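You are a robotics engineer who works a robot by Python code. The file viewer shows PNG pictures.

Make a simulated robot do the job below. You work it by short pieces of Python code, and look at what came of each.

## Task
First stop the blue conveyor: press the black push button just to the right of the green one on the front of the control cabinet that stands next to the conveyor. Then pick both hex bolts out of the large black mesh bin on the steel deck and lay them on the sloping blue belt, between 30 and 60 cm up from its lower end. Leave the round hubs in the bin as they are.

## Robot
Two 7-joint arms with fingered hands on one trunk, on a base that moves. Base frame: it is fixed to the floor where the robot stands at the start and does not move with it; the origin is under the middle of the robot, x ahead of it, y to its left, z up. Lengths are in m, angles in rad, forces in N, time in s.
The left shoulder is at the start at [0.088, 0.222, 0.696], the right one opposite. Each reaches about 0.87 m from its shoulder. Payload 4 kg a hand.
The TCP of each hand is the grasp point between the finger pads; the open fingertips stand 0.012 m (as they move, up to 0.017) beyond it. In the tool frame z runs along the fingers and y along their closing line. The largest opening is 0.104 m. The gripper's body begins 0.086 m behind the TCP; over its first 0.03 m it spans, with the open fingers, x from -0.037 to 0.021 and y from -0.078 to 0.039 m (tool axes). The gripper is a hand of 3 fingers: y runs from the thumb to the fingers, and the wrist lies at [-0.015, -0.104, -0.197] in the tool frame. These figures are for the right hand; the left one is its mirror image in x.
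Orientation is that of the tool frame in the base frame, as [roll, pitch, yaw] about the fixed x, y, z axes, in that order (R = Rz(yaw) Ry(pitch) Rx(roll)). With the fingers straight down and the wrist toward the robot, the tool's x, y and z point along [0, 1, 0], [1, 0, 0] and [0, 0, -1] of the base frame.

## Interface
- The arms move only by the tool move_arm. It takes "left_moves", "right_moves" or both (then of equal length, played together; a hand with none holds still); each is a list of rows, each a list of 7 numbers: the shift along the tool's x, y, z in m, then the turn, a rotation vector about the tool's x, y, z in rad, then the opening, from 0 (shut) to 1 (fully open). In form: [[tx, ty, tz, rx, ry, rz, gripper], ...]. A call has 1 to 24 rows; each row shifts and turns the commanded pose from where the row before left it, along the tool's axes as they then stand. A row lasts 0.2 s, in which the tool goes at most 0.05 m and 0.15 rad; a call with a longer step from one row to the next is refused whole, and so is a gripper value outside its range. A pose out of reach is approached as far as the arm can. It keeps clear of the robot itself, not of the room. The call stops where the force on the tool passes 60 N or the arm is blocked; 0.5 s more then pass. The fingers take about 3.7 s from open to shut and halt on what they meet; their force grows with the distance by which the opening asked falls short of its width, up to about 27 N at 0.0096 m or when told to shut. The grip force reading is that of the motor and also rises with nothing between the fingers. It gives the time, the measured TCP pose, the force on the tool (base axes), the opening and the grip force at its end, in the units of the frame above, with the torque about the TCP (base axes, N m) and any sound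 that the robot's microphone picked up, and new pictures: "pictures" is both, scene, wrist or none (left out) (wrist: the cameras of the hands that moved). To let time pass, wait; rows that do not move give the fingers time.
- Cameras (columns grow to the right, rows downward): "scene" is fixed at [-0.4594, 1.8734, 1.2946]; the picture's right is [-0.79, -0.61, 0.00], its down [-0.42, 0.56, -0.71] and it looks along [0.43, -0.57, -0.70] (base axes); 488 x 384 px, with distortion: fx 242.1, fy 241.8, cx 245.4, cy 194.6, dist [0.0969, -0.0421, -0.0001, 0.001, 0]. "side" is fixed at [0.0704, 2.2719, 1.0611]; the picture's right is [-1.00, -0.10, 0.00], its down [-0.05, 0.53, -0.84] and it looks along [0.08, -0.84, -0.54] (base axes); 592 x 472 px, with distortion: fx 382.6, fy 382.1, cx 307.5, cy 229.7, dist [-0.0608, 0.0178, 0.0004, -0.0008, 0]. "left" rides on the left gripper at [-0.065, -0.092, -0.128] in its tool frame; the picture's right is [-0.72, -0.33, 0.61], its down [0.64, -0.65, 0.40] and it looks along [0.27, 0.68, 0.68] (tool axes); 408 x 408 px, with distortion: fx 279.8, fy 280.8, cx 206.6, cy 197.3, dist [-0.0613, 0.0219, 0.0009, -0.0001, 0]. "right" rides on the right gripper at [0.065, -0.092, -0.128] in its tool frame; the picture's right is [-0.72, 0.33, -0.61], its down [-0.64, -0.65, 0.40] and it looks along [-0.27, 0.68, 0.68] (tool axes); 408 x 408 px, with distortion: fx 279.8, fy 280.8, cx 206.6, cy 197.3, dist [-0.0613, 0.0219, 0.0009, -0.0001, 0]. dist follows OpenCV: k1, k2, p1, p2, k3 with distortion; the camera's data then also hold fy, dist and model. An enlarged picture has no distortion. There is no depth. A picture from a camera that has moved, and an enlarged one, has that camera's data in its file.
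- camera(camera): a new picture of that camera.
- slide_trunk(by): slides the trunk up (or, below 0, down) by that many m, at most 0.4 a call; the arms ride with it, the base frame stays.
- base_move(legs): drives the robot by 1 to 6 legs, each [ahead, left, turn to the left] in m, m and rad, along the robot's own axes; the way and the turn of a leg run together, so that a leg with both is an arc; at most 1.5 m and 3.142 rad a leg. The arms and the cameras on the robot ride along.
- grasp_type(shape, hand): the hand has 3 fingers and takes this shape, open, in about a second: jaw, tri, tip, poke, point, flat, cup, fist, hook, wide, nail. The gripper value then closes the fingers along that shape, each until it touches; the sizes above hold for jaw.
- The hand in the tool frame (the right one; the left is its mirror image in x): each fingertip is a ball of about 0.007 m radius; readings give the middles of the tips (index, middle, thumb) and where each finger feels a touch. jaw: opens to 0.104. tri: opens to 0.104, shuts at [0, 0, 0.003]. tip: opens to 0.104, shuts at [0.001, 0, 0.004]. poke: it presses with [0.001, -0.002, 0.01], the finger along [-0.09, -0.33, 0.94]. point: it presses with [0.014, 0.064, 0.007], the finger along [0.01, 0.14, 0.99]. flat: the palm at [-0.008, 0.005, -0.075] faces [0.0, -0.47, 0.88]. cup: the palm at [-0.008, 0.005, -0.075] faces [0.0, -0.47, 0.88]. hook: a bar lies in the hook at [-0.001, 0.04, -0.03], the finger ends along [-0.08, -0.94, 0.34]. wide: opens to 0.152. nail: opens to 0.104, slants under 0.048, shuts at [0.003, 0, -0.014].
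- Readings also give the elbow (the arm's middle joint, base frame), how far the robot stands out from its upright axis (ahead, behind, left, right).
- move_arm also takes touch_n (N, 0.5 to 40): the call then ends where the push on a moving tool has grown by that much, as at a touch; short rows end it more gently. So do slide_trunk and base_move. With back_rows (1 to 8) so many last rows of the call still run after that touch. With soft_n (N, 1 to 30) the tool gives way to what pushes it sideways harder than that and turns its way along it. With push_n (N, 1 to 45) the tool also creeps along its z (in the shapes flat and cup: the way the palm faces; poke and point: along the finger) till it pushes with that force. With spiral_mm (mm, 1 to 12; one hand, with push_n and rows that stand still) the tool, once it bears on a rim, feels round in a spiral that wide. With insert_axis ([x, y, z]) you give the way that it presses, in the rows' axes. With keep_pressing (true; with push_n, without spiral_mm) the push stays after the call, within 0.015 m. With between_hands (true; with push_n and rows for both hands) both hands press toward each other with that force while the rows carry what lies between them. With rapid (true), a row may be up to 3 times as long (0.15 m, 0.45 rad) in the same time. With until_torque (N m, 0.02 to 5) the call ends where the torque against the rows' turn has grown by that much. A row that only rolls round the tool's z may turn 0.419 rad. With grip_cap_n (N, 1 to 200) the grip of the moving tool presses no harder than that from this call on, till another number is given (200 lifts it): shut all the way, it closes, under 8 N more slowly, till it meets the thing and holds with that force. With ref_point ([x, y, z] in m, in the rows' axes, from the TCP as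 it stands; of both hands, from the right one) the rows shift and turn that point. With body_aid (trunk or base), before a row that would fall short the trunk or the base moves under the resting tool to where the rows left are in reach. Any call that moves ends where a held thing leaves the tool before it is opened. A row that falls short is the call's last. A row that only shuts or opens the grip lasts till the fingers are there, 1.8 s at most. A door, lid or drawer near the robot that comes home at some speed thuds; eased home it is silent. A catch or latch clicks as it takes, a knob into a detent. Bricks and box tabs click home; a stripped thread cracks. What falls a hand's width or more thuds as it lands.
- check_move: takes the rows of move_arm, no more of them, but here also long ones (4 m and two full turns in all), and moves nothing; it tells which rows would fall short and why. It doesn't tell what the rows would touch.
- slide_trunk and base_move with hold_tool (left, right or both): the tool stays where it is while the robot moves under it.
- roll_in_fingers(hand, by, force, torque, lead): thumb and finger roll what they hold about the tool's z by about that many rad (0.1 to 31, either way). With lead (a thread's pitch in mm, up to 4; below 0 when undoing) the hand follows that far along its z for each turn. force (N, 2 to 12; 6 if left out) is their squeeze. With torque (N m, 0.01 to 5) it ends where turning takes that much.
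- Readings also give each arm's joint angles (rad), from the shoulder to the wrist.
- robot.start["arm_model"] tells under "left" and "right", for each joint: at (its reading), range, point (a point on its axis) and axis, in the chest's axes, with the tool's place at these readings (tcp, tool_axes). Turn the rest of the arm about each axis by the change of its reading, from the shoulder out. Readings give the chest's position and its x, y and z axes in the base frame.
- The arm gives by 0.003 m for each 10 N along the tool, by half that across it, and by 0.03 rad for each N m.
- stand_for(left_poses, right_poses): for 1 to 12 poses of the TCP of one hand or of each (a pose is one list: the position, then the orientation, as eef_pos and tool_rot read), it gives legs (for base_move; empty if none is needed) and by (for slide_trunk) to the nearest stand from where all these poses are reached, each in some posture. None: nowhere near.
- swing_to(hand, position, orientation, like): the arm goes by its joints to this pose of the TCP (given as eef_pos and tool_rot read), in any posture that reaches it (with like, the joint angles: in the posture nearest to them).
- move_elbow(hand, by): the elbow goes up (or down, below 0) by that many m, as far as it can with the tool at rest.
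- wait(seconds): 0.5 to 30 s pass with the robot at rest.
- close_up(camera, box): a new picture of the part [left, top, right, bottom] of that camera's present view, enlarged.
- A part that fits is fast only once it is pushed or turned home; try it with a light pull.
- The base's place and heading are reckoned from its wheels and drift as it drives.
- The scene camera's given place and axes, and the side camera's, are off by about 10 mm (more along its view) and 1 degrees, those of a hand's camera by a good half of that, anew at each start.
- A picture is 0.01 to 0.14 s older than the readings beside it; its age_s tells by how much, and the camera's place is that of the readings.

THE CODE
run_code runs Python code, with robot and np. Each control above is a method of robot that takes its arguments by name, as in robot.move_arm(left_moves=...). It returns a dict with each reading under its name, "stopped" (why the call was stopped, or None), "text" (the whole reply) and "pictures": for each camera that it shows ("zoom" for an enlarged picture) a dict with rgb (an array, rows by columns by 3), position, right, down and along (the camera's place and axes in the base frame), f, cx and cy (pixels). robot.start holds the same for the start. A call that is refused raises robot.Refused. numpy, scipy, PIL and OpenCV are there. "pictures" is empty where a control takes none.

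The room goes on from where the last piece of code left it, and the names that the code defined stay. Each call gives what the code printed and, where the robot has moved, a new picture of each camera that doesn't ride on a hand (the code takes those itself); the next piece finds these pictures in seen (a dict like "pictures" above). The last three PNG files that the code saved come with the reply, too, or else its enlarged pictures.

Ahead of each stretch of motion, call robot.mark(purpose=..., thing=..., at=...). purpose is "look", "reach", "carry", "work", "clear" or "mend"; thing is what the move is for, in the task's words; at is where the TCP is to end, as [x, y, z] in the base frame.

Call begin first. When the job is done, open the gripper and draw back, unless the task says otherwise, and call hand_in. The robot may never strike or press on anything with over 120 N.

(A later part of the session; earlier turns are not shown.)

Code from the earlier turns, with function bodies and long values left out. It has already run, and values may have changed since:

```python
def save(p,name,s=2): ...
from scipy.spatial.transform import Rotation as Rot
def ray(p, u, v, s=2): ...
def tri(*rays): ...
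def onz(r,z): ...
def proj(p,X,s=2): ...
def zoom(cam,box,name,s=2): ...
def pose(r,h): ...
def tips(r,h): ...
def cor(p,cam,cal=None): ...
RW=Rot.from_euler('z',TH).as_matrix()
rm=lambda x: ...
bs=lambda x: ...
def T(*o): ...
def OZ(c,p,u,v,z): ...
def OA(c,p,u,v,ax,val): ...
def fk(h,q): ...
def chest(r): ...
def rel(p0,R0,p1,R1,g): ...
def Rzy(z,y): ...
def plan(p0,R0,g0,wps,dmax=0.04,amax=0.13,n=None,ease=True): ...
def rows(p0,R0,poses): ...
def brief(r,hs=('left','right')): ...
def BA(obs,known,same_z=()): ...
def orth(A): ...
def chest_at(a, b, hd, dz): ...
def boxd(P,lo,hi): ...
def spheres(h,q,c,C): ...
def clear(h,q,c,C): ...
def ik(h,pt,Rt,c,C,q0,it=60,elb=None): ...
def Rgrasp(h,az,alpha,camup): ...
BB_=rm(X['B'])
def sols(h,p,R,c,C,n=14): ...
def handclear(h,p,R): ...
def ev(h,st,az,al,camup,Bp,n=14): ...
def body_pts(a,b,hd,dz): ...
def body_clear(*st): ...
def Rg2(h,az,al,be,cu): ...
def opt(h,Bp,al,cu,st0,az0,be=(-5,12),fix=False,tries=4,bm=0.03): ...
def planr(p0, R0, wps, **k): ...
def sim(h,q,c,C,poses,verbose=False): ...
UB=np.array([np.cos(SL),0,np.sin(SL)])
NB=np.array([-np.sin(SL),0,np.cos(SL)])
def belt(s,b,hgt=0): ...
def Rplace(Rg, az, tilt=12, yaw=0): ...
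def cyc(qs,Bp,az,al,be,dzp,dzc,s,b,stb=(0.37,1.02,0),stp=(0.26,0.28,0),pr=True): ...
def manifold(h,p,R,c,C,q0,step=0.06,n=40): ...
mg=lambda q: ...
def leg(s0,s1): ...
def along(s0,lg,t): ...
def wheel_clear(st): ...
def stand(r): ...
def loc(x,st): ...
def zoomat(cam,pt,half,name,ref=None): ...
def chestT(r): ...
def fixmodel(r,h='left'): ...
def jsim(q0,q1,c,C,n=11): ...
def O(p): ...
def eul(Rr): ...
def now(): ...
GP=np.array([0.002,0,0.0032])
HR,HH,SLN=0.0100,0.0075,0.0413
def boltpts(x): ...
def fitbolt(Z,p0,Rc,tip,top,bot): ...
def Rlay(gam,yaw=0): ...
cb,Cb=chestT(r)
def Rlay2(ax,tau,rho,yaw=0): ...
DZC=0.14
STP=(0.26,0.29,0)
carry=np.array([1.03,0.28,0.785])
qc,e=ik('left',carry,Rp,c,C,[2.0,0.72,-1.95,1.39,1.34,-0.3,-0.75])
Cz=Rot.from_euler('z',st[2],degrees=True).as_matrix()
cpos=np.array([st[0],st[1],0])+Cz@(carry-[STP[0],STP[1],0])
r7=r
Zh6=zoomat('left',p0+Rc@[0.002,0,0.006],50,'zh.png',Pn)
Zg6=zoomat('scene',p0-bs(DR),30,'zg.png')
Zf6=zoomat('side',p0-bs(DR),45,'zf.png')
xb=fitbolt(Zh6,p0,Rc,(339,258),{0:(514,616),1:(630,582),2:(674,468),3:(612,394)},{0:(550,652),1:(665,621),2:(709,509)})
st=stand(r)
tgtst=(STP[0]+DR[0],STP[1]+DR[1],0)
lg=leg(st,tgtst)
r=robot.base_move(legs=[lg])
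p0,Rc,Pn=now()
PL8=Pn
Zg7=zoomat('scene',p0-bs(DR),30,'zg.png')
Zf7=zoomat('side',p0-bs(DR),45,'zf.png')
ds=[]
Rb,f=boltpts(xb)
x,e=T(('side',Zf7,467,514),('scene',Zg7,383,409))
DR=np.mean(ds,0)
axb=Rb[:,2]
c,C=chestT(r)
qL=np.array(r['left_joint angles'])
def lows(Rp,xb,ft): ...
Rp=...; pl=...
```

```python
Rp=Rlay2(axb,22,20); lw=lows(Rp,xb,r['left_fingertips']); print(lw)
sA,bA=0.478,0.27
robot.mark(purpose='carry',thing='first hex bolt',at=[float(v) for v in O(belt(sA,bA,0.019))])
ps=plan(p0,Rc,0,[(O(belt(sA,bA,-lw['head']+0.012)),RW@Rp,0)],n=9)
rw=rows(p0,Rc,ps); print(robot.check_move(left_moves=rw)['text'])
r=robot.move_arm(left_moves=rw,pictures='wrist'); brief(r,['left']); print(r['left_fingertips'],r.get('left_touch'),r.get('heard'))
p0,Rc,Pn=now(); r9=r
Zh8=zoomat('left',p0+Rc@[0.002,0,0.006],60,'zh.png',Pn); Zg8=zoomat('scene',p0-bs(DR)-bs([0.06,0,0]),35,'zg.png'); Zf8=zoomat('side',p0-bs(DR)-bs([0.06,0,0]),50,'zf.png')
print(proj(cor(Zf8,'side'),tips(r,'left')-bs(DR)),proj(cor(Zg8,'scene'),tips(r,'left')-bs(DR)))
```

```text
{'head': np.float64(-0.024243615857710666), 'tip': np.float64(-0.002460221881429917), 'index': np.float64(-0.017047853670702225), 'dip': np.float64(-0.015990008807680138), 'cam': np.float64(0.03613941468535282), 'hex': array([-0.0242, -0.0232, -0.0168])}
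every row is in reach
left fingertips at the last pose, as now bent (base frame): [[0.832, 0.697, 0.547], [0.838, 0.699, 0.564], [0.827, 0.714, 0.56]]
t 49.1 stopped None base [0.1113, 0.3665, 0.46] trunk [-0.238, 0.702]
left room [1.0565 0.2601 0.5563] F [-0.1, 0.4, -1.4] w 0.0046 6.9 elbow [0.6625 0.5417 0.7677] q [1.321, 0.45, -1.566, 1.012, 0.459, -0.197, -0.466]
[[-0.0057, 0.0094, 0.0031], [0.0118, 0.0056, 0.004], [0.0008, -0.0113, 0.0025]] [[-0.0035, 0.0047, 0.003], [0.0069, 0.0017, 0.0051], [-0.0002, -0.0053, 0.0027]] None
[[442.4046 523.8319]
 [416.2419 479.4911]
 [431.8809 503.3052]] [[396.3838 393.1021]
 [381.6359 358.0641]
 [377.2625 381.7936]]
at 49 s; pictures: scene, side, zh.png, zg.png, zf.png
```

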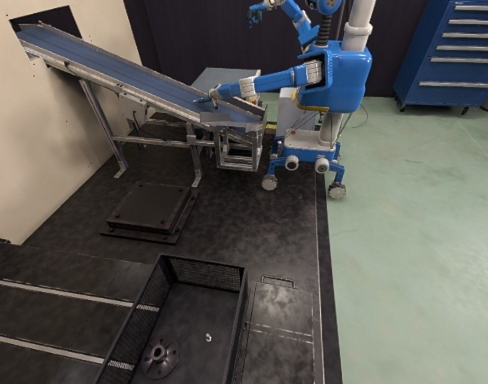

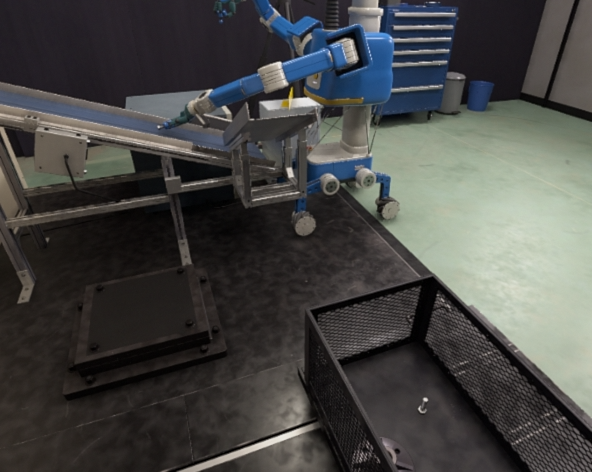

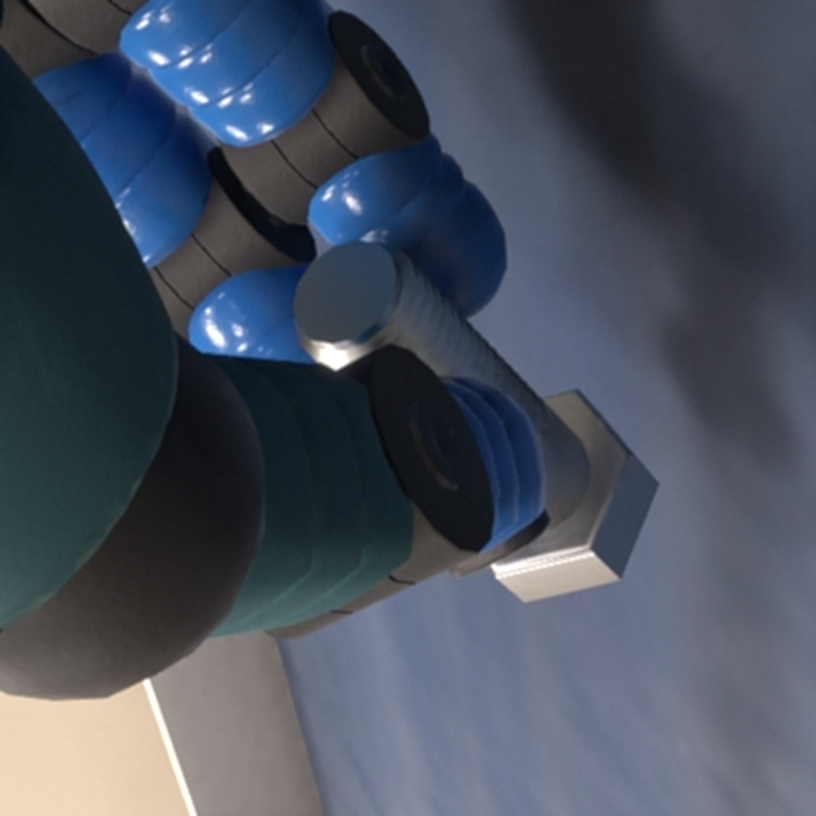

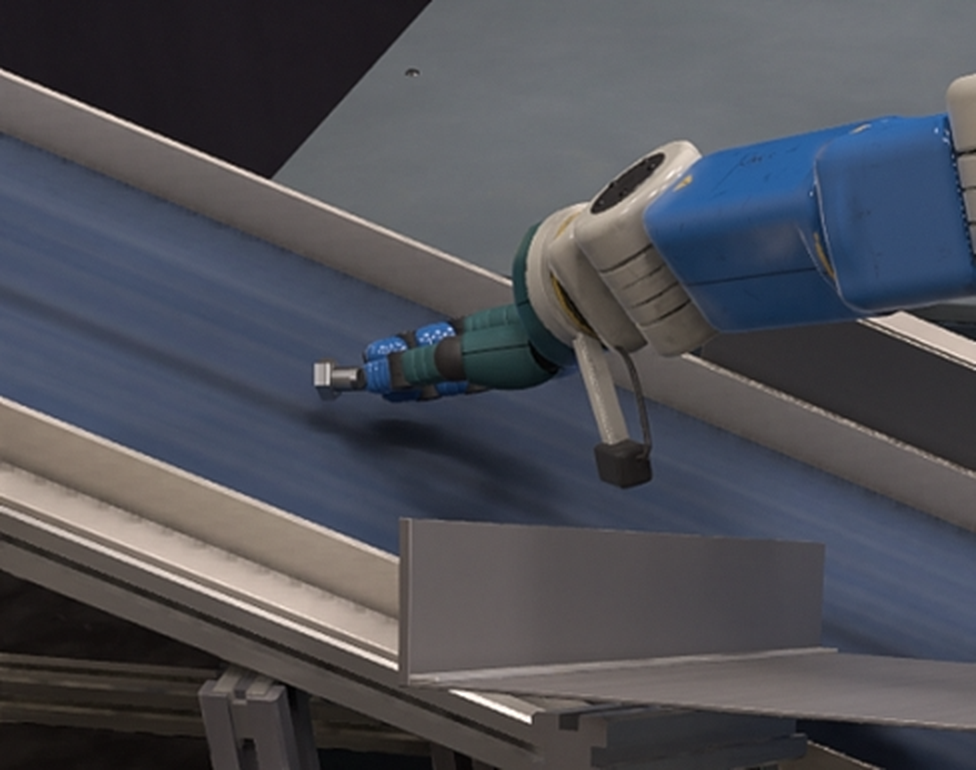

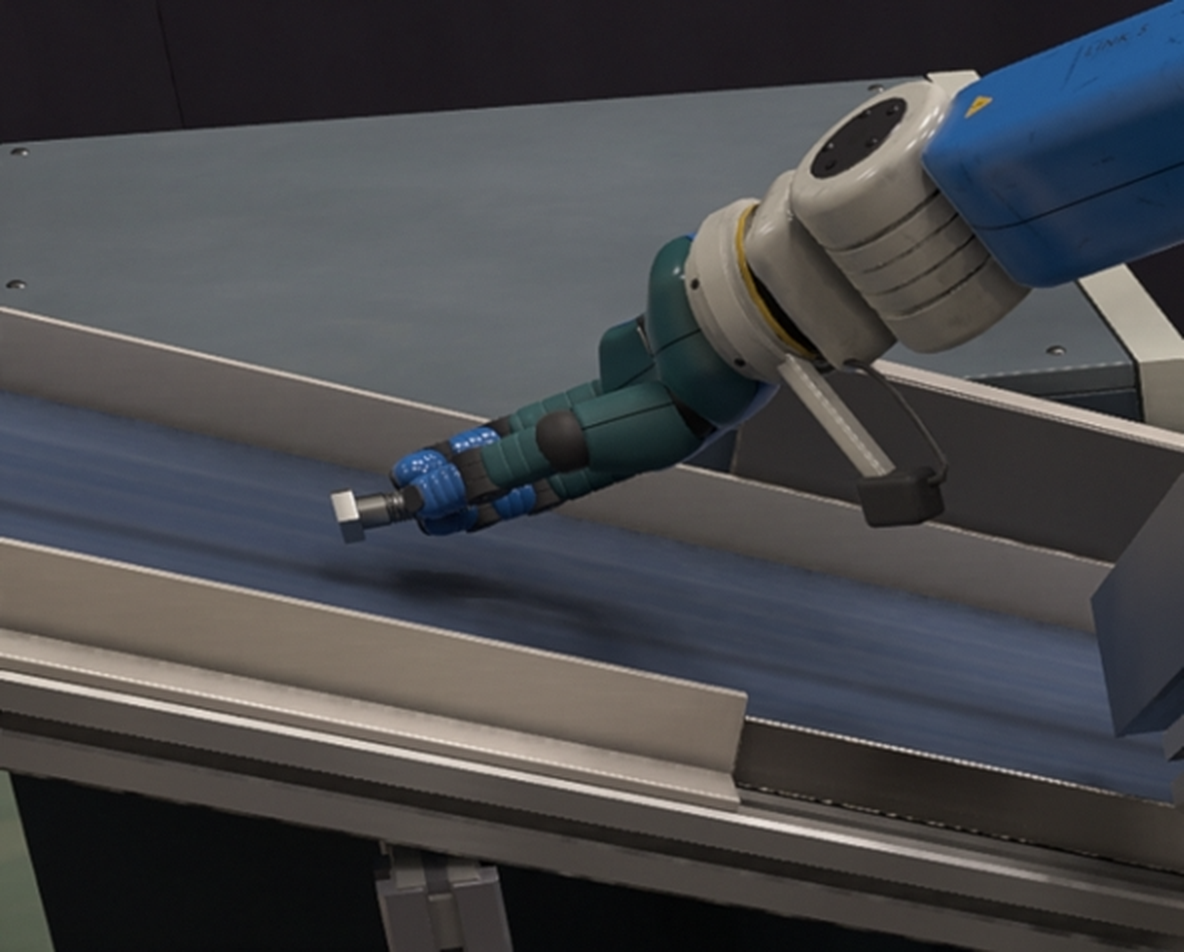

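```python
dd=np.cumsum([0.004,0.004,0.003,0.002,0.002,0.002,0.0015,0.0015,0.0015,0.0015,0.0015])
ps=[(p0-bs(NB)*d,Rc,0) for d in dd]
r=robot.move_arm(left_moves=rows(p0,Rc,ps),touch_n=2.5,pictures='wrist'); brief(r,['left']); print(r['left_fingertips'],r.get('left_touch'),r.get('heard'))
pprev=p0; p0,Rc,Pn=now(); print('went',(pprev-p0)@bs(NB),'height',(rm(p0)-DR-belt(0,0))@NB)
Zh9=zoomat('left',p0+Rc@[0.002,0,0.006],60,'zh.png',Pn); Zg9=zoomat('scene',p0-bs(DR),25,'zg.png'); Zf9=zoomat('side',p0-bs(DR),35,'zf.png')
```

```text
t 51.0 stopped stopped in row 7 (left hand): the force on the tool changed by as much as was asked; the commanded pose now lies on the row's line, as far along as the tool got base [0.1113, 0.3665, 0.46] trunk [-0.238, 0.702]
left room [1.0617 0.2612 0.5439] F [0.4, -0.1, -0.8] w 0.0052 8.8 elbow [0.6636 0.5323 0.7586] q [1.306, 0.417, -1.569, 0.948, 0.452, -0.162, -0.469]
[[-0.0072, 0.0094, 0.0032], [0.0118, 0.0056, 0.004], [0.0004, -0.011, 0.0015]] [[-0.004, 0.0056, 0.0022], [0.0064, 0.0028, 0.0077], [0.0006, -0.0047, 0.0028]] None
went 0.013296510850949295 height 0.021848366221491375
at 51 s; pictures: scene, side, zh.png, zg.png, zf.png
```

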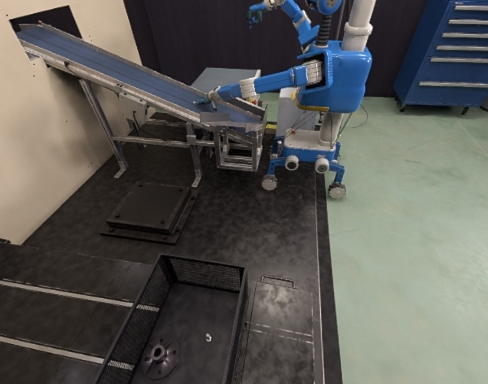

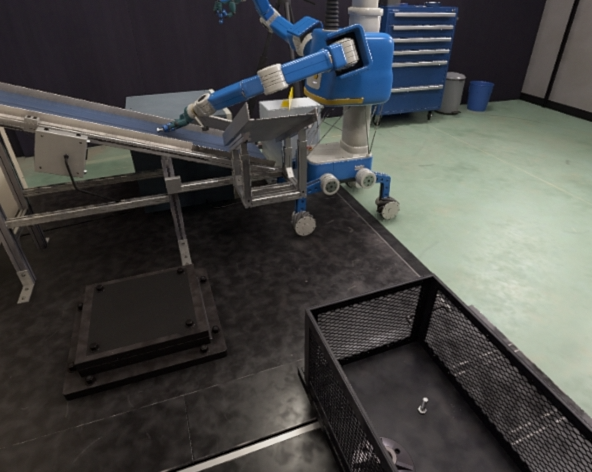

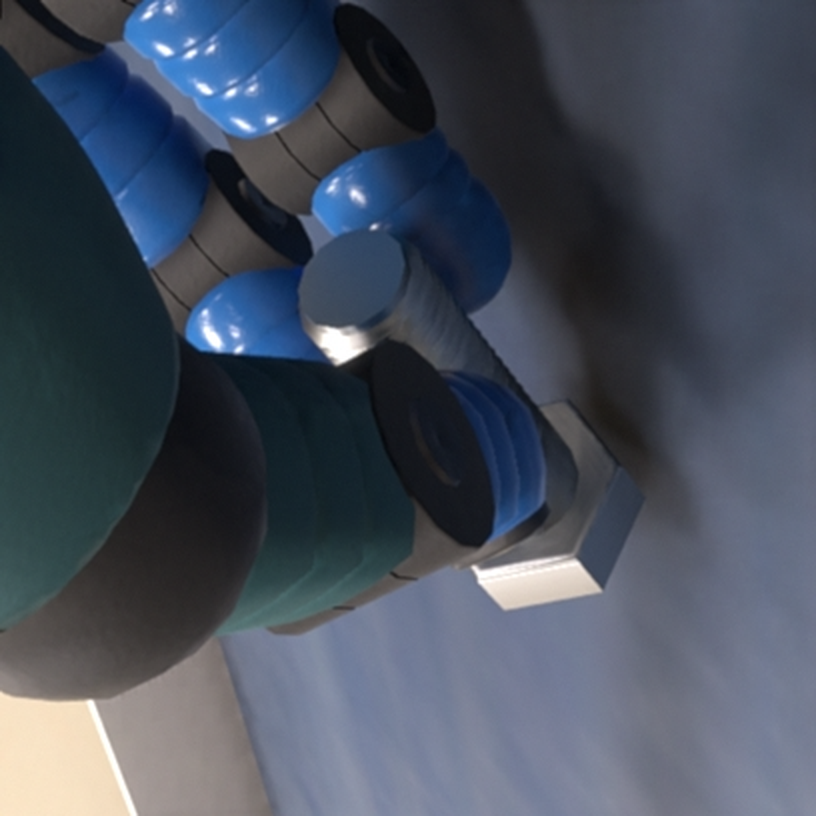

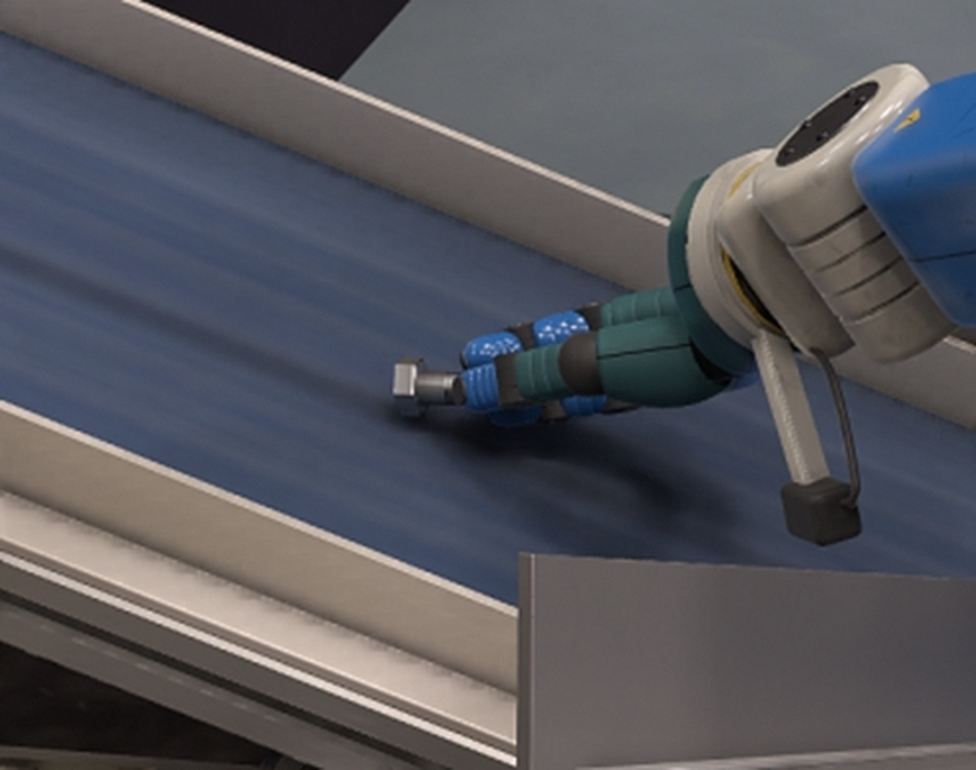

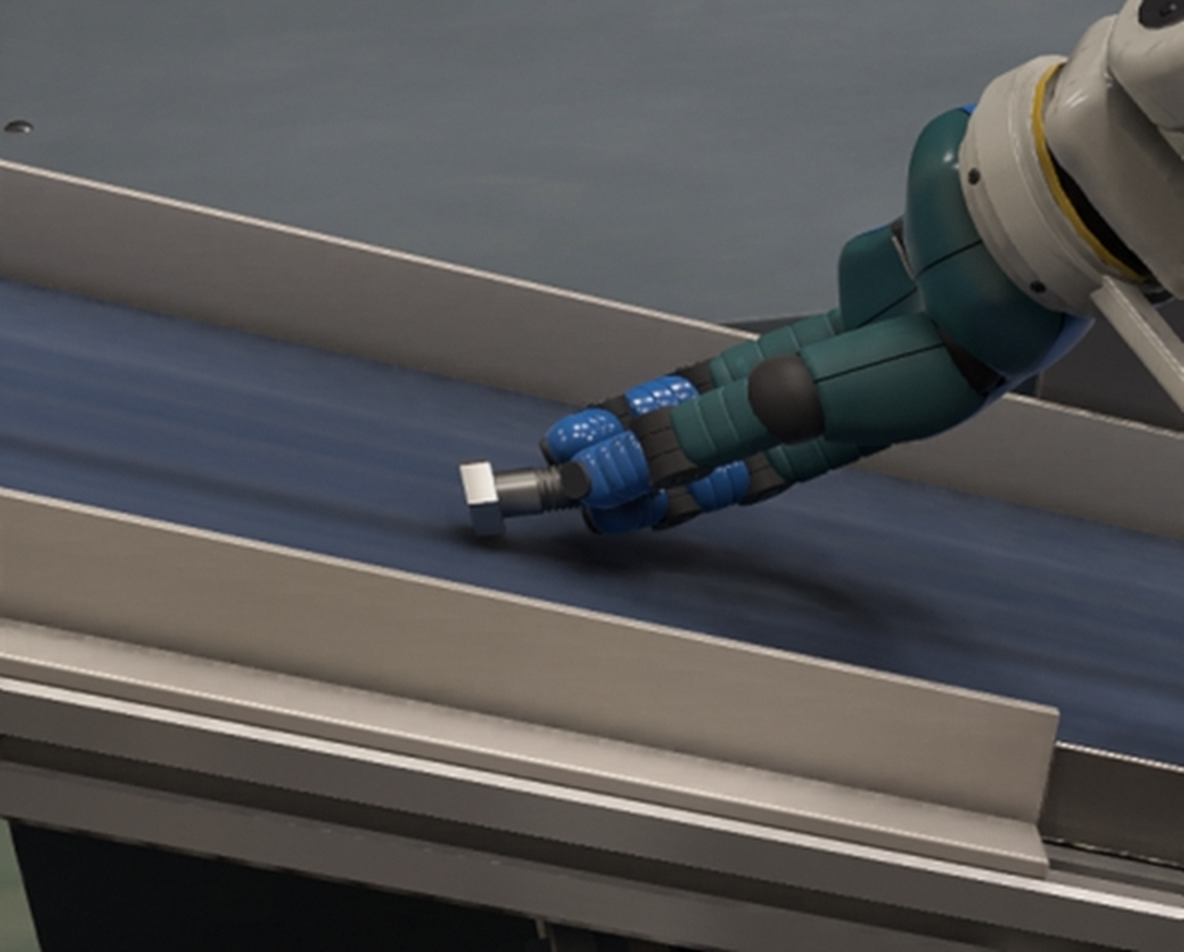

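```python
robot.mark(purpose='clear',thing='first hex bolt',at=[float(v) for v in O([1.03,0.28,0.785])])
ps=[(p0+bs([0,-0.0005*(i+1),0]),Rc,g) for i,g in enumerate((0.07,0.12,0.15,0.18,0.22))]
r=robot.move_arm(left_moves=rows(p0,Rc,ps),pictures='wrist'); brief(r,['left']); print(r['left_fingertips'],r.get('left_touch'),r.get('heard'))
p0,Rc,Pn=now()
Zh9=zoomat('left',p0+Rc@[0.002,0,0.006],70,'zh.png',Pn); Zg9=zoomat('scene',p0-bs(DR),25,'zg.png'); Zf9=zoomat('side',p0-bs(DR),35,'zf.png')
```

```text
t 52.6 stopped None base [0.1113, 0.3665, 0.46] trunk [-0.238, 0.702]
left room [1.0599 0.2579 0.5427] F [-0.7, -0.3, 0.1] w 0.0204 0.2 elbow [0.664  0.5313 0.7606] q [1.304, 0.41, -1.567, 0.944, 0.45, -0.164, -0.469]
[[-0.0065, 0.0182, 0.0039], [0.0108, 0.0189, 0.0043], [-0.0003, -0.0198, 0.003]] None None
at 53 s; pictures: scene, side, zh.png, zg.png, zf.png
```

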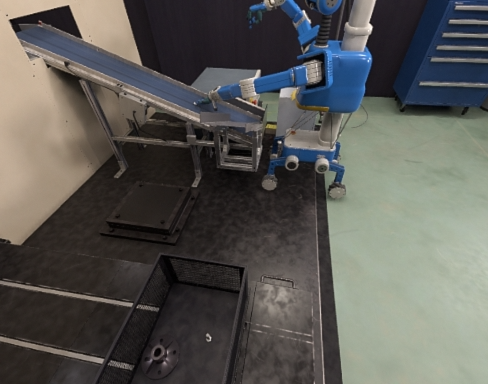

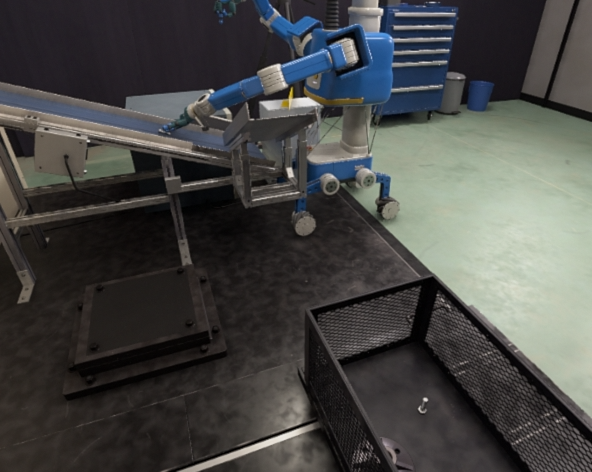

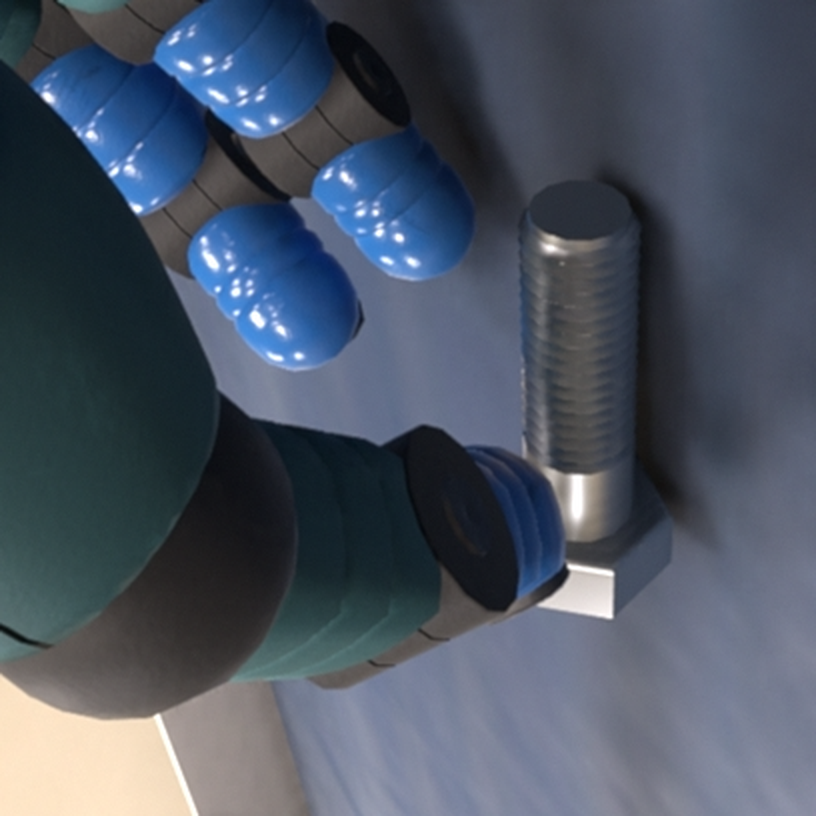

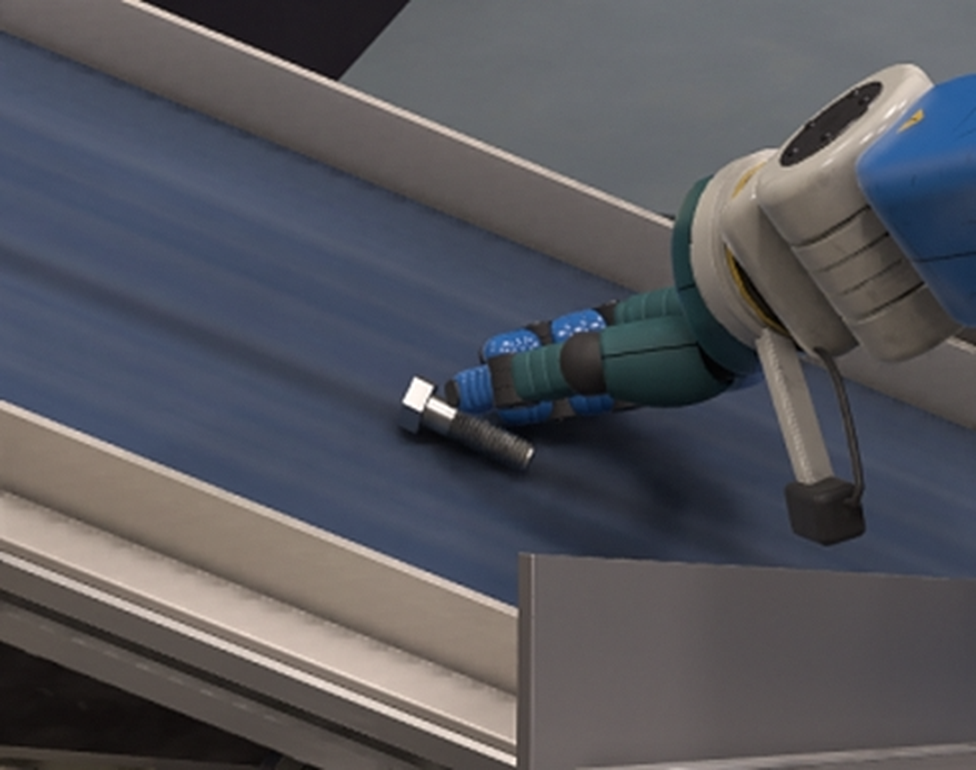

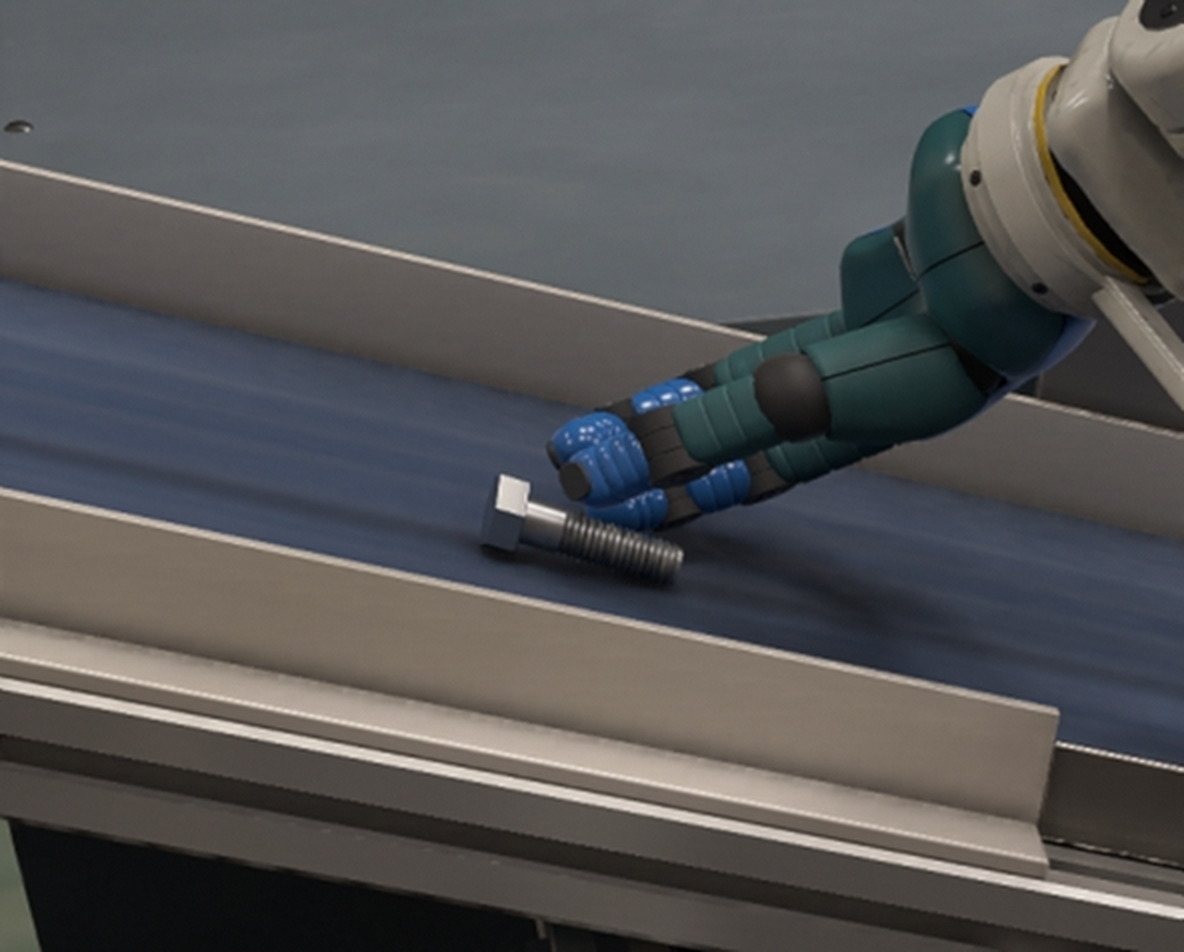

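```python
def onbelt(x): v=x-belt(0,0); return np.round([v@UB,v[1],v@NB],4)
A_head=T(('side',Zf9,505,513),('scene',Zg9,416,404)); A_tip=T(('side',Zf9,679,566),('scene',Zg9,529,457)); print(onbelt(A_head[0]),onbelt(A_tip[0]),A_head[1],A_tip[1])
ps=plan(p0,Rc,0.22,[(p0+bs(NB)*0.05,Rc,0.25),(O([1.03,0.28,0.79]),Rc,0.34)],n=8)
r=robot.move_arm(left_moves=rows(p0,Rc,ps)); brief(r)
qL=np.array(r['left_joint angles']); st=stand(r); STB=(0.345,1.03,0); lg=leg(st,STB)
cl=min(clear('left',qL,*chest_at(*along(st,lg,t),DZC))[0] for t in np.linspace(0,1,30)); print(cl)
if cl[0]>0.045 and r['stopped'] is None:
    robot.mark(purpose='reach',thing='second hex bolt in the mesh bin',at=[float(v) for v in bs(BB_-[0,0,0.014])])
    r=robot.base_move(legs=[lg]); brief(r); print(stand(r))
    p0,Rc,Pn=now()
    Zg=zoomat('scene',p0,30,'zg.png'); Zf=zoomat('side',p0,45,'zf.png')
    print(proj(cor(Zf,'side'),tips(r,'left')),proj(cor(Zg,'scene'),tips(r,'left')))
```

```text
[0.5036 0.2819 0.0122] [0.46   0.28   0.0079] [0.0002, 0.0002] [0.0004, 0.0004]
t 54.7 stopped None base [0.1113, 0.3665, 0.46] trunk [-0.238, 0.702]
left room [1.0216 0.2711 0.7916] F [0.3, 0.7, -0.9] w 0.0334 0.1 elbow [0.6486 0.588  0.9546] q [1.841, 0.752, -1.754, 1.412, 1.122, -0.332, -0.688]
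right room [0.7307 0.0056 0.9413] F [-1.2, -0.4, -0.7] w 0.0001 0.0 elbow [ 0.4268 -0.2363  0.9232] q [1.115, 1.67, -0.278, 2.196, 1.443, -1.456, 0.909]
(0.056, 'chute7', 'wrist')
t 59.0 stopped None base [-0.1581, 1.0887, 0.457] trunk [-0.239, 0.701]
left room [1.1031 1.0334 0.7915] F [0.7, 0.3, 0.7] w 0.0334 0.0 elbow [0.7215 1.3519 0.9546] q [1.84, 0.763, -1.74, 1.433, 1.093, -0.347, -0.665]
right room [0.8116 0.7705 0.9417] F [0.2, -0.4, 0.0] w 0.0001 0.1 elbow [0.503  0.5238 0.9222] q [1.11, 1.686, -0.264, 2.204, 1.456, -1.45, 0.915]
(np.float64(0.34428643656336866), np.float64(1.0448589137287856), np.float64(-0.31582876252137665))
[[608.1282 529.8423]
 [566.3447 444.8054]
 [575.4325 482.2954]] [[553.9702 405.1529]
 [531.0241 340.1935]
 [420.9746 409.0606]]
at 59 s; pictures: scene, side, zg.png, zf.png
```

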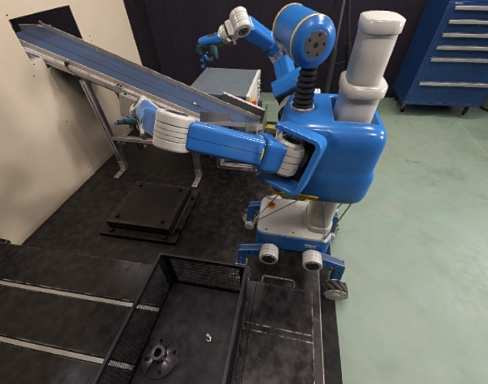

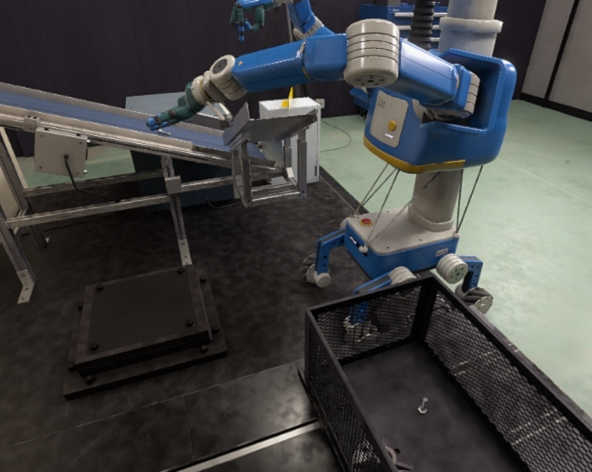

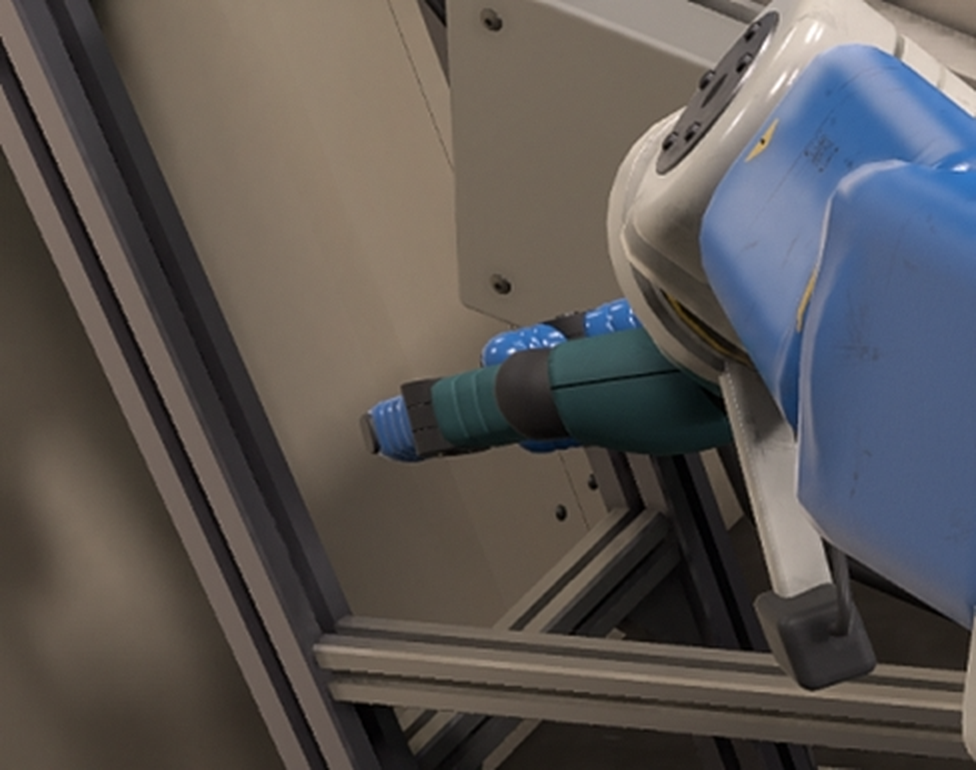

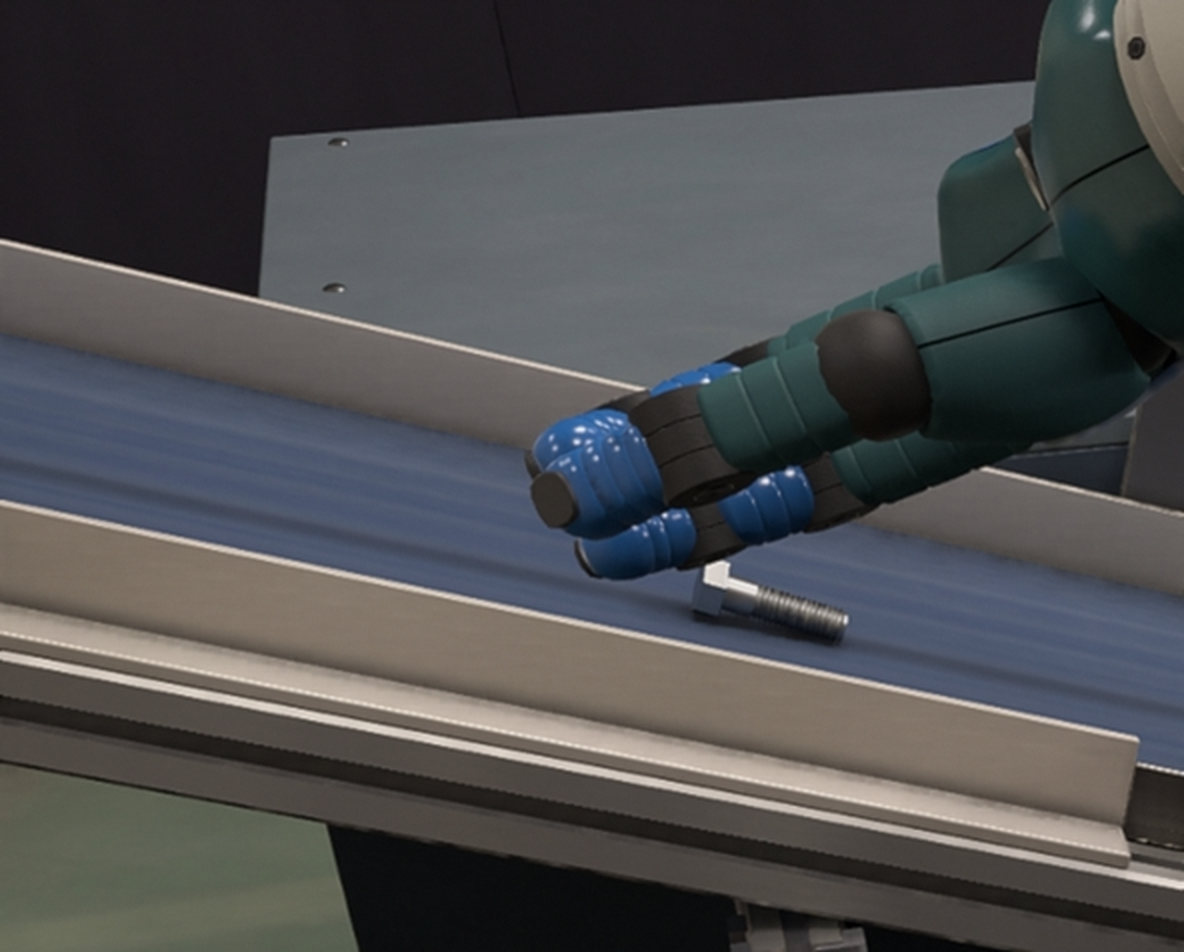

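```python
print('bolt A tip now',onbelt(OA('side',Zf,844,626,1,A_tip[0][1])))
ds=[]
for i,a,b in ((2,(574,497),(397,431)),(1,(567,457),(508,356))):
    x,e=T(('side',Zf,*a),('scene',Zg,*b)); ds.append(rm(tips(r,'left')[i])-x); print(ds[-1],e)
# the same measure at the first visit, as a reference
x,e=T(('side',Zf6,553,486),('scene',Zg6,437,393)); ref=rm(tips(r7,'left')[2])-x; print('first visit',ref)
DR=np.array([0.003,0.005,0])+(ds[0]-ref)*[1,1,0]; print(DR)
c,C=chestT(r); qL=np.array(r['left_joint angles']); qk=np.array(r['right_joint angles'])
gB=BB_-[0,0,0.014]
for drop in (0.14,0.12):
  for azB,al,be in ((-163,30,4),(-168,30,5)):
    c0=c-[0,0,drop]; RgB=Rg2('left',azB,al,be,True)
    m=manifold('left',gB,RgB,c0,C,[0.4,1.1,-0.9,0.7,2.0,-1.6,-1.9]); qg=min(m,key=lambda q:abs(q[2]+1.5))
    qpre,w,el,e=sim('left',qg,c0,C,planr(gB,RgB,[(gB+[0.0,0.0,0.29-drop],RgB)])); print(drop,azB,qg.round(2),clear('left',qg,c0,C)[0],qpre.round(2),w,e,clear('right',qk,c0,C)[0])
```

```text
bolt A tip now [0.4601 0.28   0.008 ]
[-0.0003 -0.0108 -0.0001] [0.0004, 0.0004]
[-0.0001 -0.0106 -0.0008] [0.0001, 0.0001]
first visit [-0.001   0.0009 -0.0012]
[ 0.0036 -0.0068  0.    ]
0.14 -163 [ 0.61  1.37 -1.54  0.89  2.61 -1.46 -1.9 ] (0.063, 'near', 'fore') [ 0.78  1.73 -1.5   1.27  2.56 -1.56 -1.72] (0.071, 'near', 'fore') 3.455044516357503e-05 (0.061, 'chute7', 'knuck')
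0.14 -168 [ 0.61  1.36 -1.48  0.92  2.49 -1.47 -1.91] (0.062, 'far', 'wrist') [ 0.75  1.72 -1.43  1.29  2.48 -1.59 -1.73] (0.062, 'far', 'wrist') 3.182820232410087e-05 (0.061, 'chute7', 'knuck')
0.12 -163 [ 0.56  1.3  -1.46  0.8   2.56 -1.48 -1.91] (0.063, 'near', 'fore') [ 0.71  1.73 -1.41  1.27  2.55 -1.56 -1.7 ] (0.071, 'near', 'fore') 3.8695810105405495e-05 (0.08, 'chute7', 'knuck')
0.12 -168 [ 0.6   1.3  -1.49  0.83  2.5  -1.48 -1.94] (0.061, 'far', 'wrist') [ 0.76  1.72 -1.44  1.29  2.48 -1.58 -1.73] (0.061, 'far', 'wrist') 3.472207125659822e-05 (0.08, 'chute7', 'knuck')
at 59 s; pictures: none, as the robot has not moved
```

```python
drop=0.12; azB=-166; RgB=Rg2('left',azB,30,3,True); c0=c-[0,0,drop]
m=manifold('left',gB,RgB,c0,C,[0.4,1.1,-0.9,0.7,2.0,-1.6,-1.9]); qg=min(m,key=lambda q:abs(q[2]+1.55))
qpre,w,el,e=sim('left',qg,c0,C,planr(gB,RgB,[(gB+[0.0,0.0,0.35-drop],RgB)])); print(qg,qpre,w)
jsim(qL,qpre,c,C,11)
worst=min(clear('left',qL+(qpre-qL)*t,c,C)[0] for t in np.linspace(0,1,21)); zmin=min((c+C@fk('left',qL+(qpre-qL)*t)[0])[2] for t in np.linspace(0,1,21))
if worst[0]>0.05 and zmin>0.5:
    r=robot.swing_to(hand='left',position=[float(v) for v in O(gB+[0,0,0.35])],orientation=eul(RgB),like=[float(v) for v in qpre]); brief(r)
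    p0,Rc,Pn=now(); save(Pn,'l.png'); PLb=Pn; print(proj(cor(Pn,'left'),O(BB_)))
    ZbB=zoomat('left',O(BB_),50,'zh.png',Pn)
    c,C=chestT(r); qL=np.array(r['left_joint angles'])
    print(sim('left',qL,c-[0,0,drop],C,planr(rm(p0)-DR-[0,0,drop],RW.T@Rc,[(gB,RgB)])))
```

```text
[ 0.6135  1.2832 -1.5662  0.7785  2.6089 -1.4901 -1.9713] [ 0.8861  1.8254 -1.4854  1.3251  2.5388 -1.6732 -1.6765] (0.067, 'far', 'wrist')
[1.107 1.043 0.779] [0.929 1.126 0.887] (0.212, 'chute7', 'wrist')
[1.119 1.146 0.73 ] [0.947 1.191 0.866] (0.266, 'chute7', 'wrist')
[1.106 1.246 0.677] [0.956 1.257 0.842] (0.304, 'far', 'cam')
[1.07  1.335 0.626] [0.955 1.326 0.817] (0.259, 'end', 'cam')
[1.016 1.412 0.583] [0.944 1.394 0.794] (0.195, 'end', 'knuck')
[0.95  1.474 0.551] [0.923 1.46  0.773] (0.131, 'end', 'knuck')
[0.879 1.522 0.533] [0.894 1.524 0.757] (0.091, 'far', 'knuck')
[0.807 1.557 0.53 ] [0.857 1.584 0.746] (0.088, 'far', 'knuck')
[0.74  1.581 0.539] [0.813 1.639 0.743] (0.123, 'far', 'knuck')
[0.68  1.598 0.561] [0.766 1.687 0.747] (0.175, 'far', 'knuck')
[0.628 1.609 0.593] [0.716 1.728 0.761] (0.209, 'near', 'knuck')
t 62.2 stopped None base [-0.1582, 1.0887, 0.457] trunk [-0.239, 0.701]
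left room [0.6317 1.602  0.5933] F [-0.2, 0.4, 0.7] w 0.0338 0.0 elbow [0.4736 1.5793 0.8955] q [0.913, 1.787, -1.515, 1.29, 2.534, -1.681, -1.676]
right room [0.8116 0.7723 0.9412] F [-0.1, 0.0, 0.1] w 0.0001 0.0 elbow [0.5001 0.5236 0.9226] q [1.108, 1.684, -0.265, 2.203, 1.454, -1.449, 0.913]
[[478.7998 715.2197]]
(array([ 0.6383,  1.2915, -1.6111,  0.7993,  2.6336, -1.4744, -1.9704]), (0.065, 'hub', 'flange'), array([0.5388, 1.5683, 0.6262]), np.float64(6.063738270796543e-05))
at 62 s; pictures: scene, side, l.png, zh.png
```

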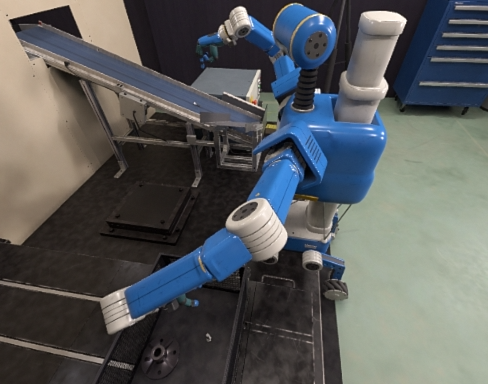

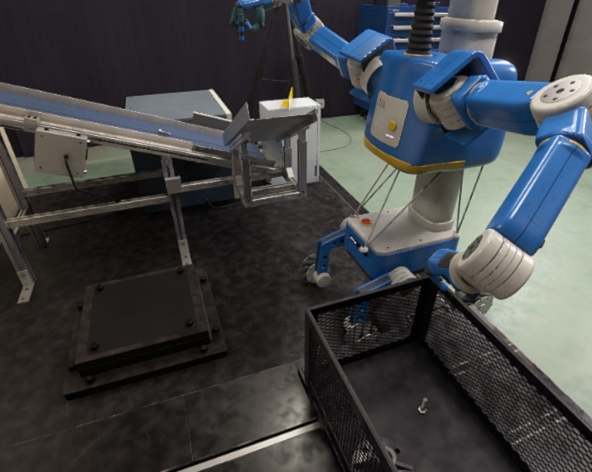

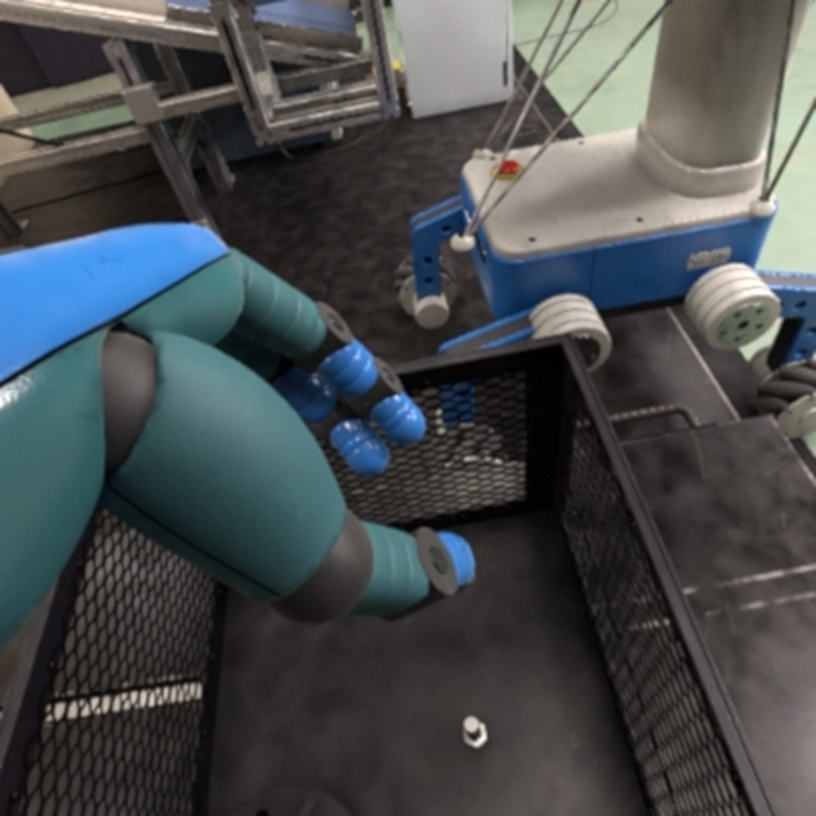

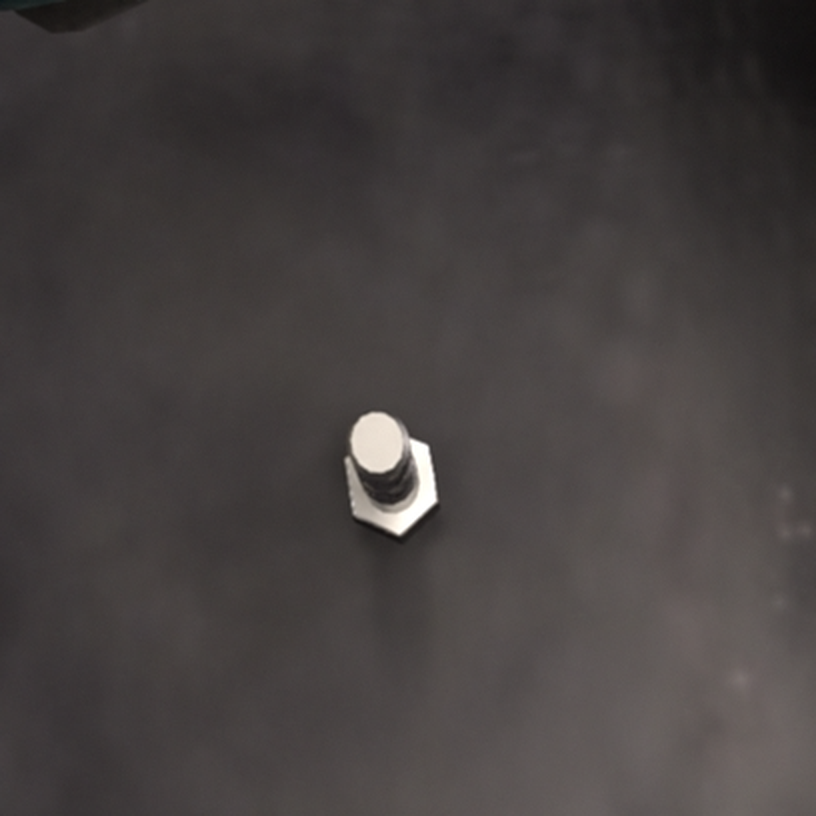

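```python
tB=onz(ray(cor(ZbB,'left'),376,442),BB_[2]); print(rm(tB),rm(O(BB_)))
tipB=0.5*tB+0.5*O(BB_)
r=robot.slide_trunk(by=-drop); brief(r)
if r['stopped'] is None:
    p0,Rc=pose(r,'left')
    tgt=tipB-[0,0,0.0155]-RW@RgB@GP
    ps=plan(p0,Rc,0.34,[(tgt+[0,0,0.034],RW@RgB,0.34)],n=7)
    r=robot.move_arm(left_moves=rows(p0,Rc,ps),pictures='wrist'); brief(r,['left']); print(r['left_fingertips'])
    p0,Rc,Pn=now()
    ZhB=zoomat('left',tipB,60,'zh.png',Pn); Zg=zoomat('scene',bs(BB_),35,'zg.png')
    print(proj(cor(ZhB,'left'),tipB),proj(cor(Zg,'scene'),tips(r,'left')-bs(DR)))
```

```text
[0.6383 1.6076 0.257 ] [0.6314 1.6024 0.257 ]
t 64.4 stopped None base [-0.1581, 1.0887, 0.457] trunk [-0.119, 0.821]
left room [0.6328 1.6029 0.4734] F [0.0, 0.4, 0.7] w 0.0338 0.0 elbow [0.4727 1.5823 0.7706] q [0.81, 1.785, -1.403, 1.29, 2.524, -1.684, -1.669]
right room [0.8119 0.7717 0.822 ] F [0.0, 0.3, 0.7] w 0.0001 0.1 elbow [0.5031 0.5223 0.8052] q [1.089, 1.689, -0.248, 2.21, 1.456, -1.445, 0.916]
t 66.2 stopped None base [-0.1581, 1.0887, 0.457] trunk [-0.119, 0.821]
left room [0.6346 1.604  0.2798] F [0.3, 0.4, 0.6] w 0.0338 0.0 elbow [0.5382 1.5653 0.6473] q [0.63, 1.351, -1.52, 0.855, 2.571, -1.52, -1.909]
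[[-0.0052, 0.0246, 0.0043], [0.0115, 0.0248, 0.0037], [-0.0002, -0.0258, 0.0032]]
[[410.4773 406.3424]] [[503.9099 275.3186]
 [453.2664 288.6999]
 [471.8445 483.4188]]
at 66 s; pictures: scene, side, zh.png, zg.png
```

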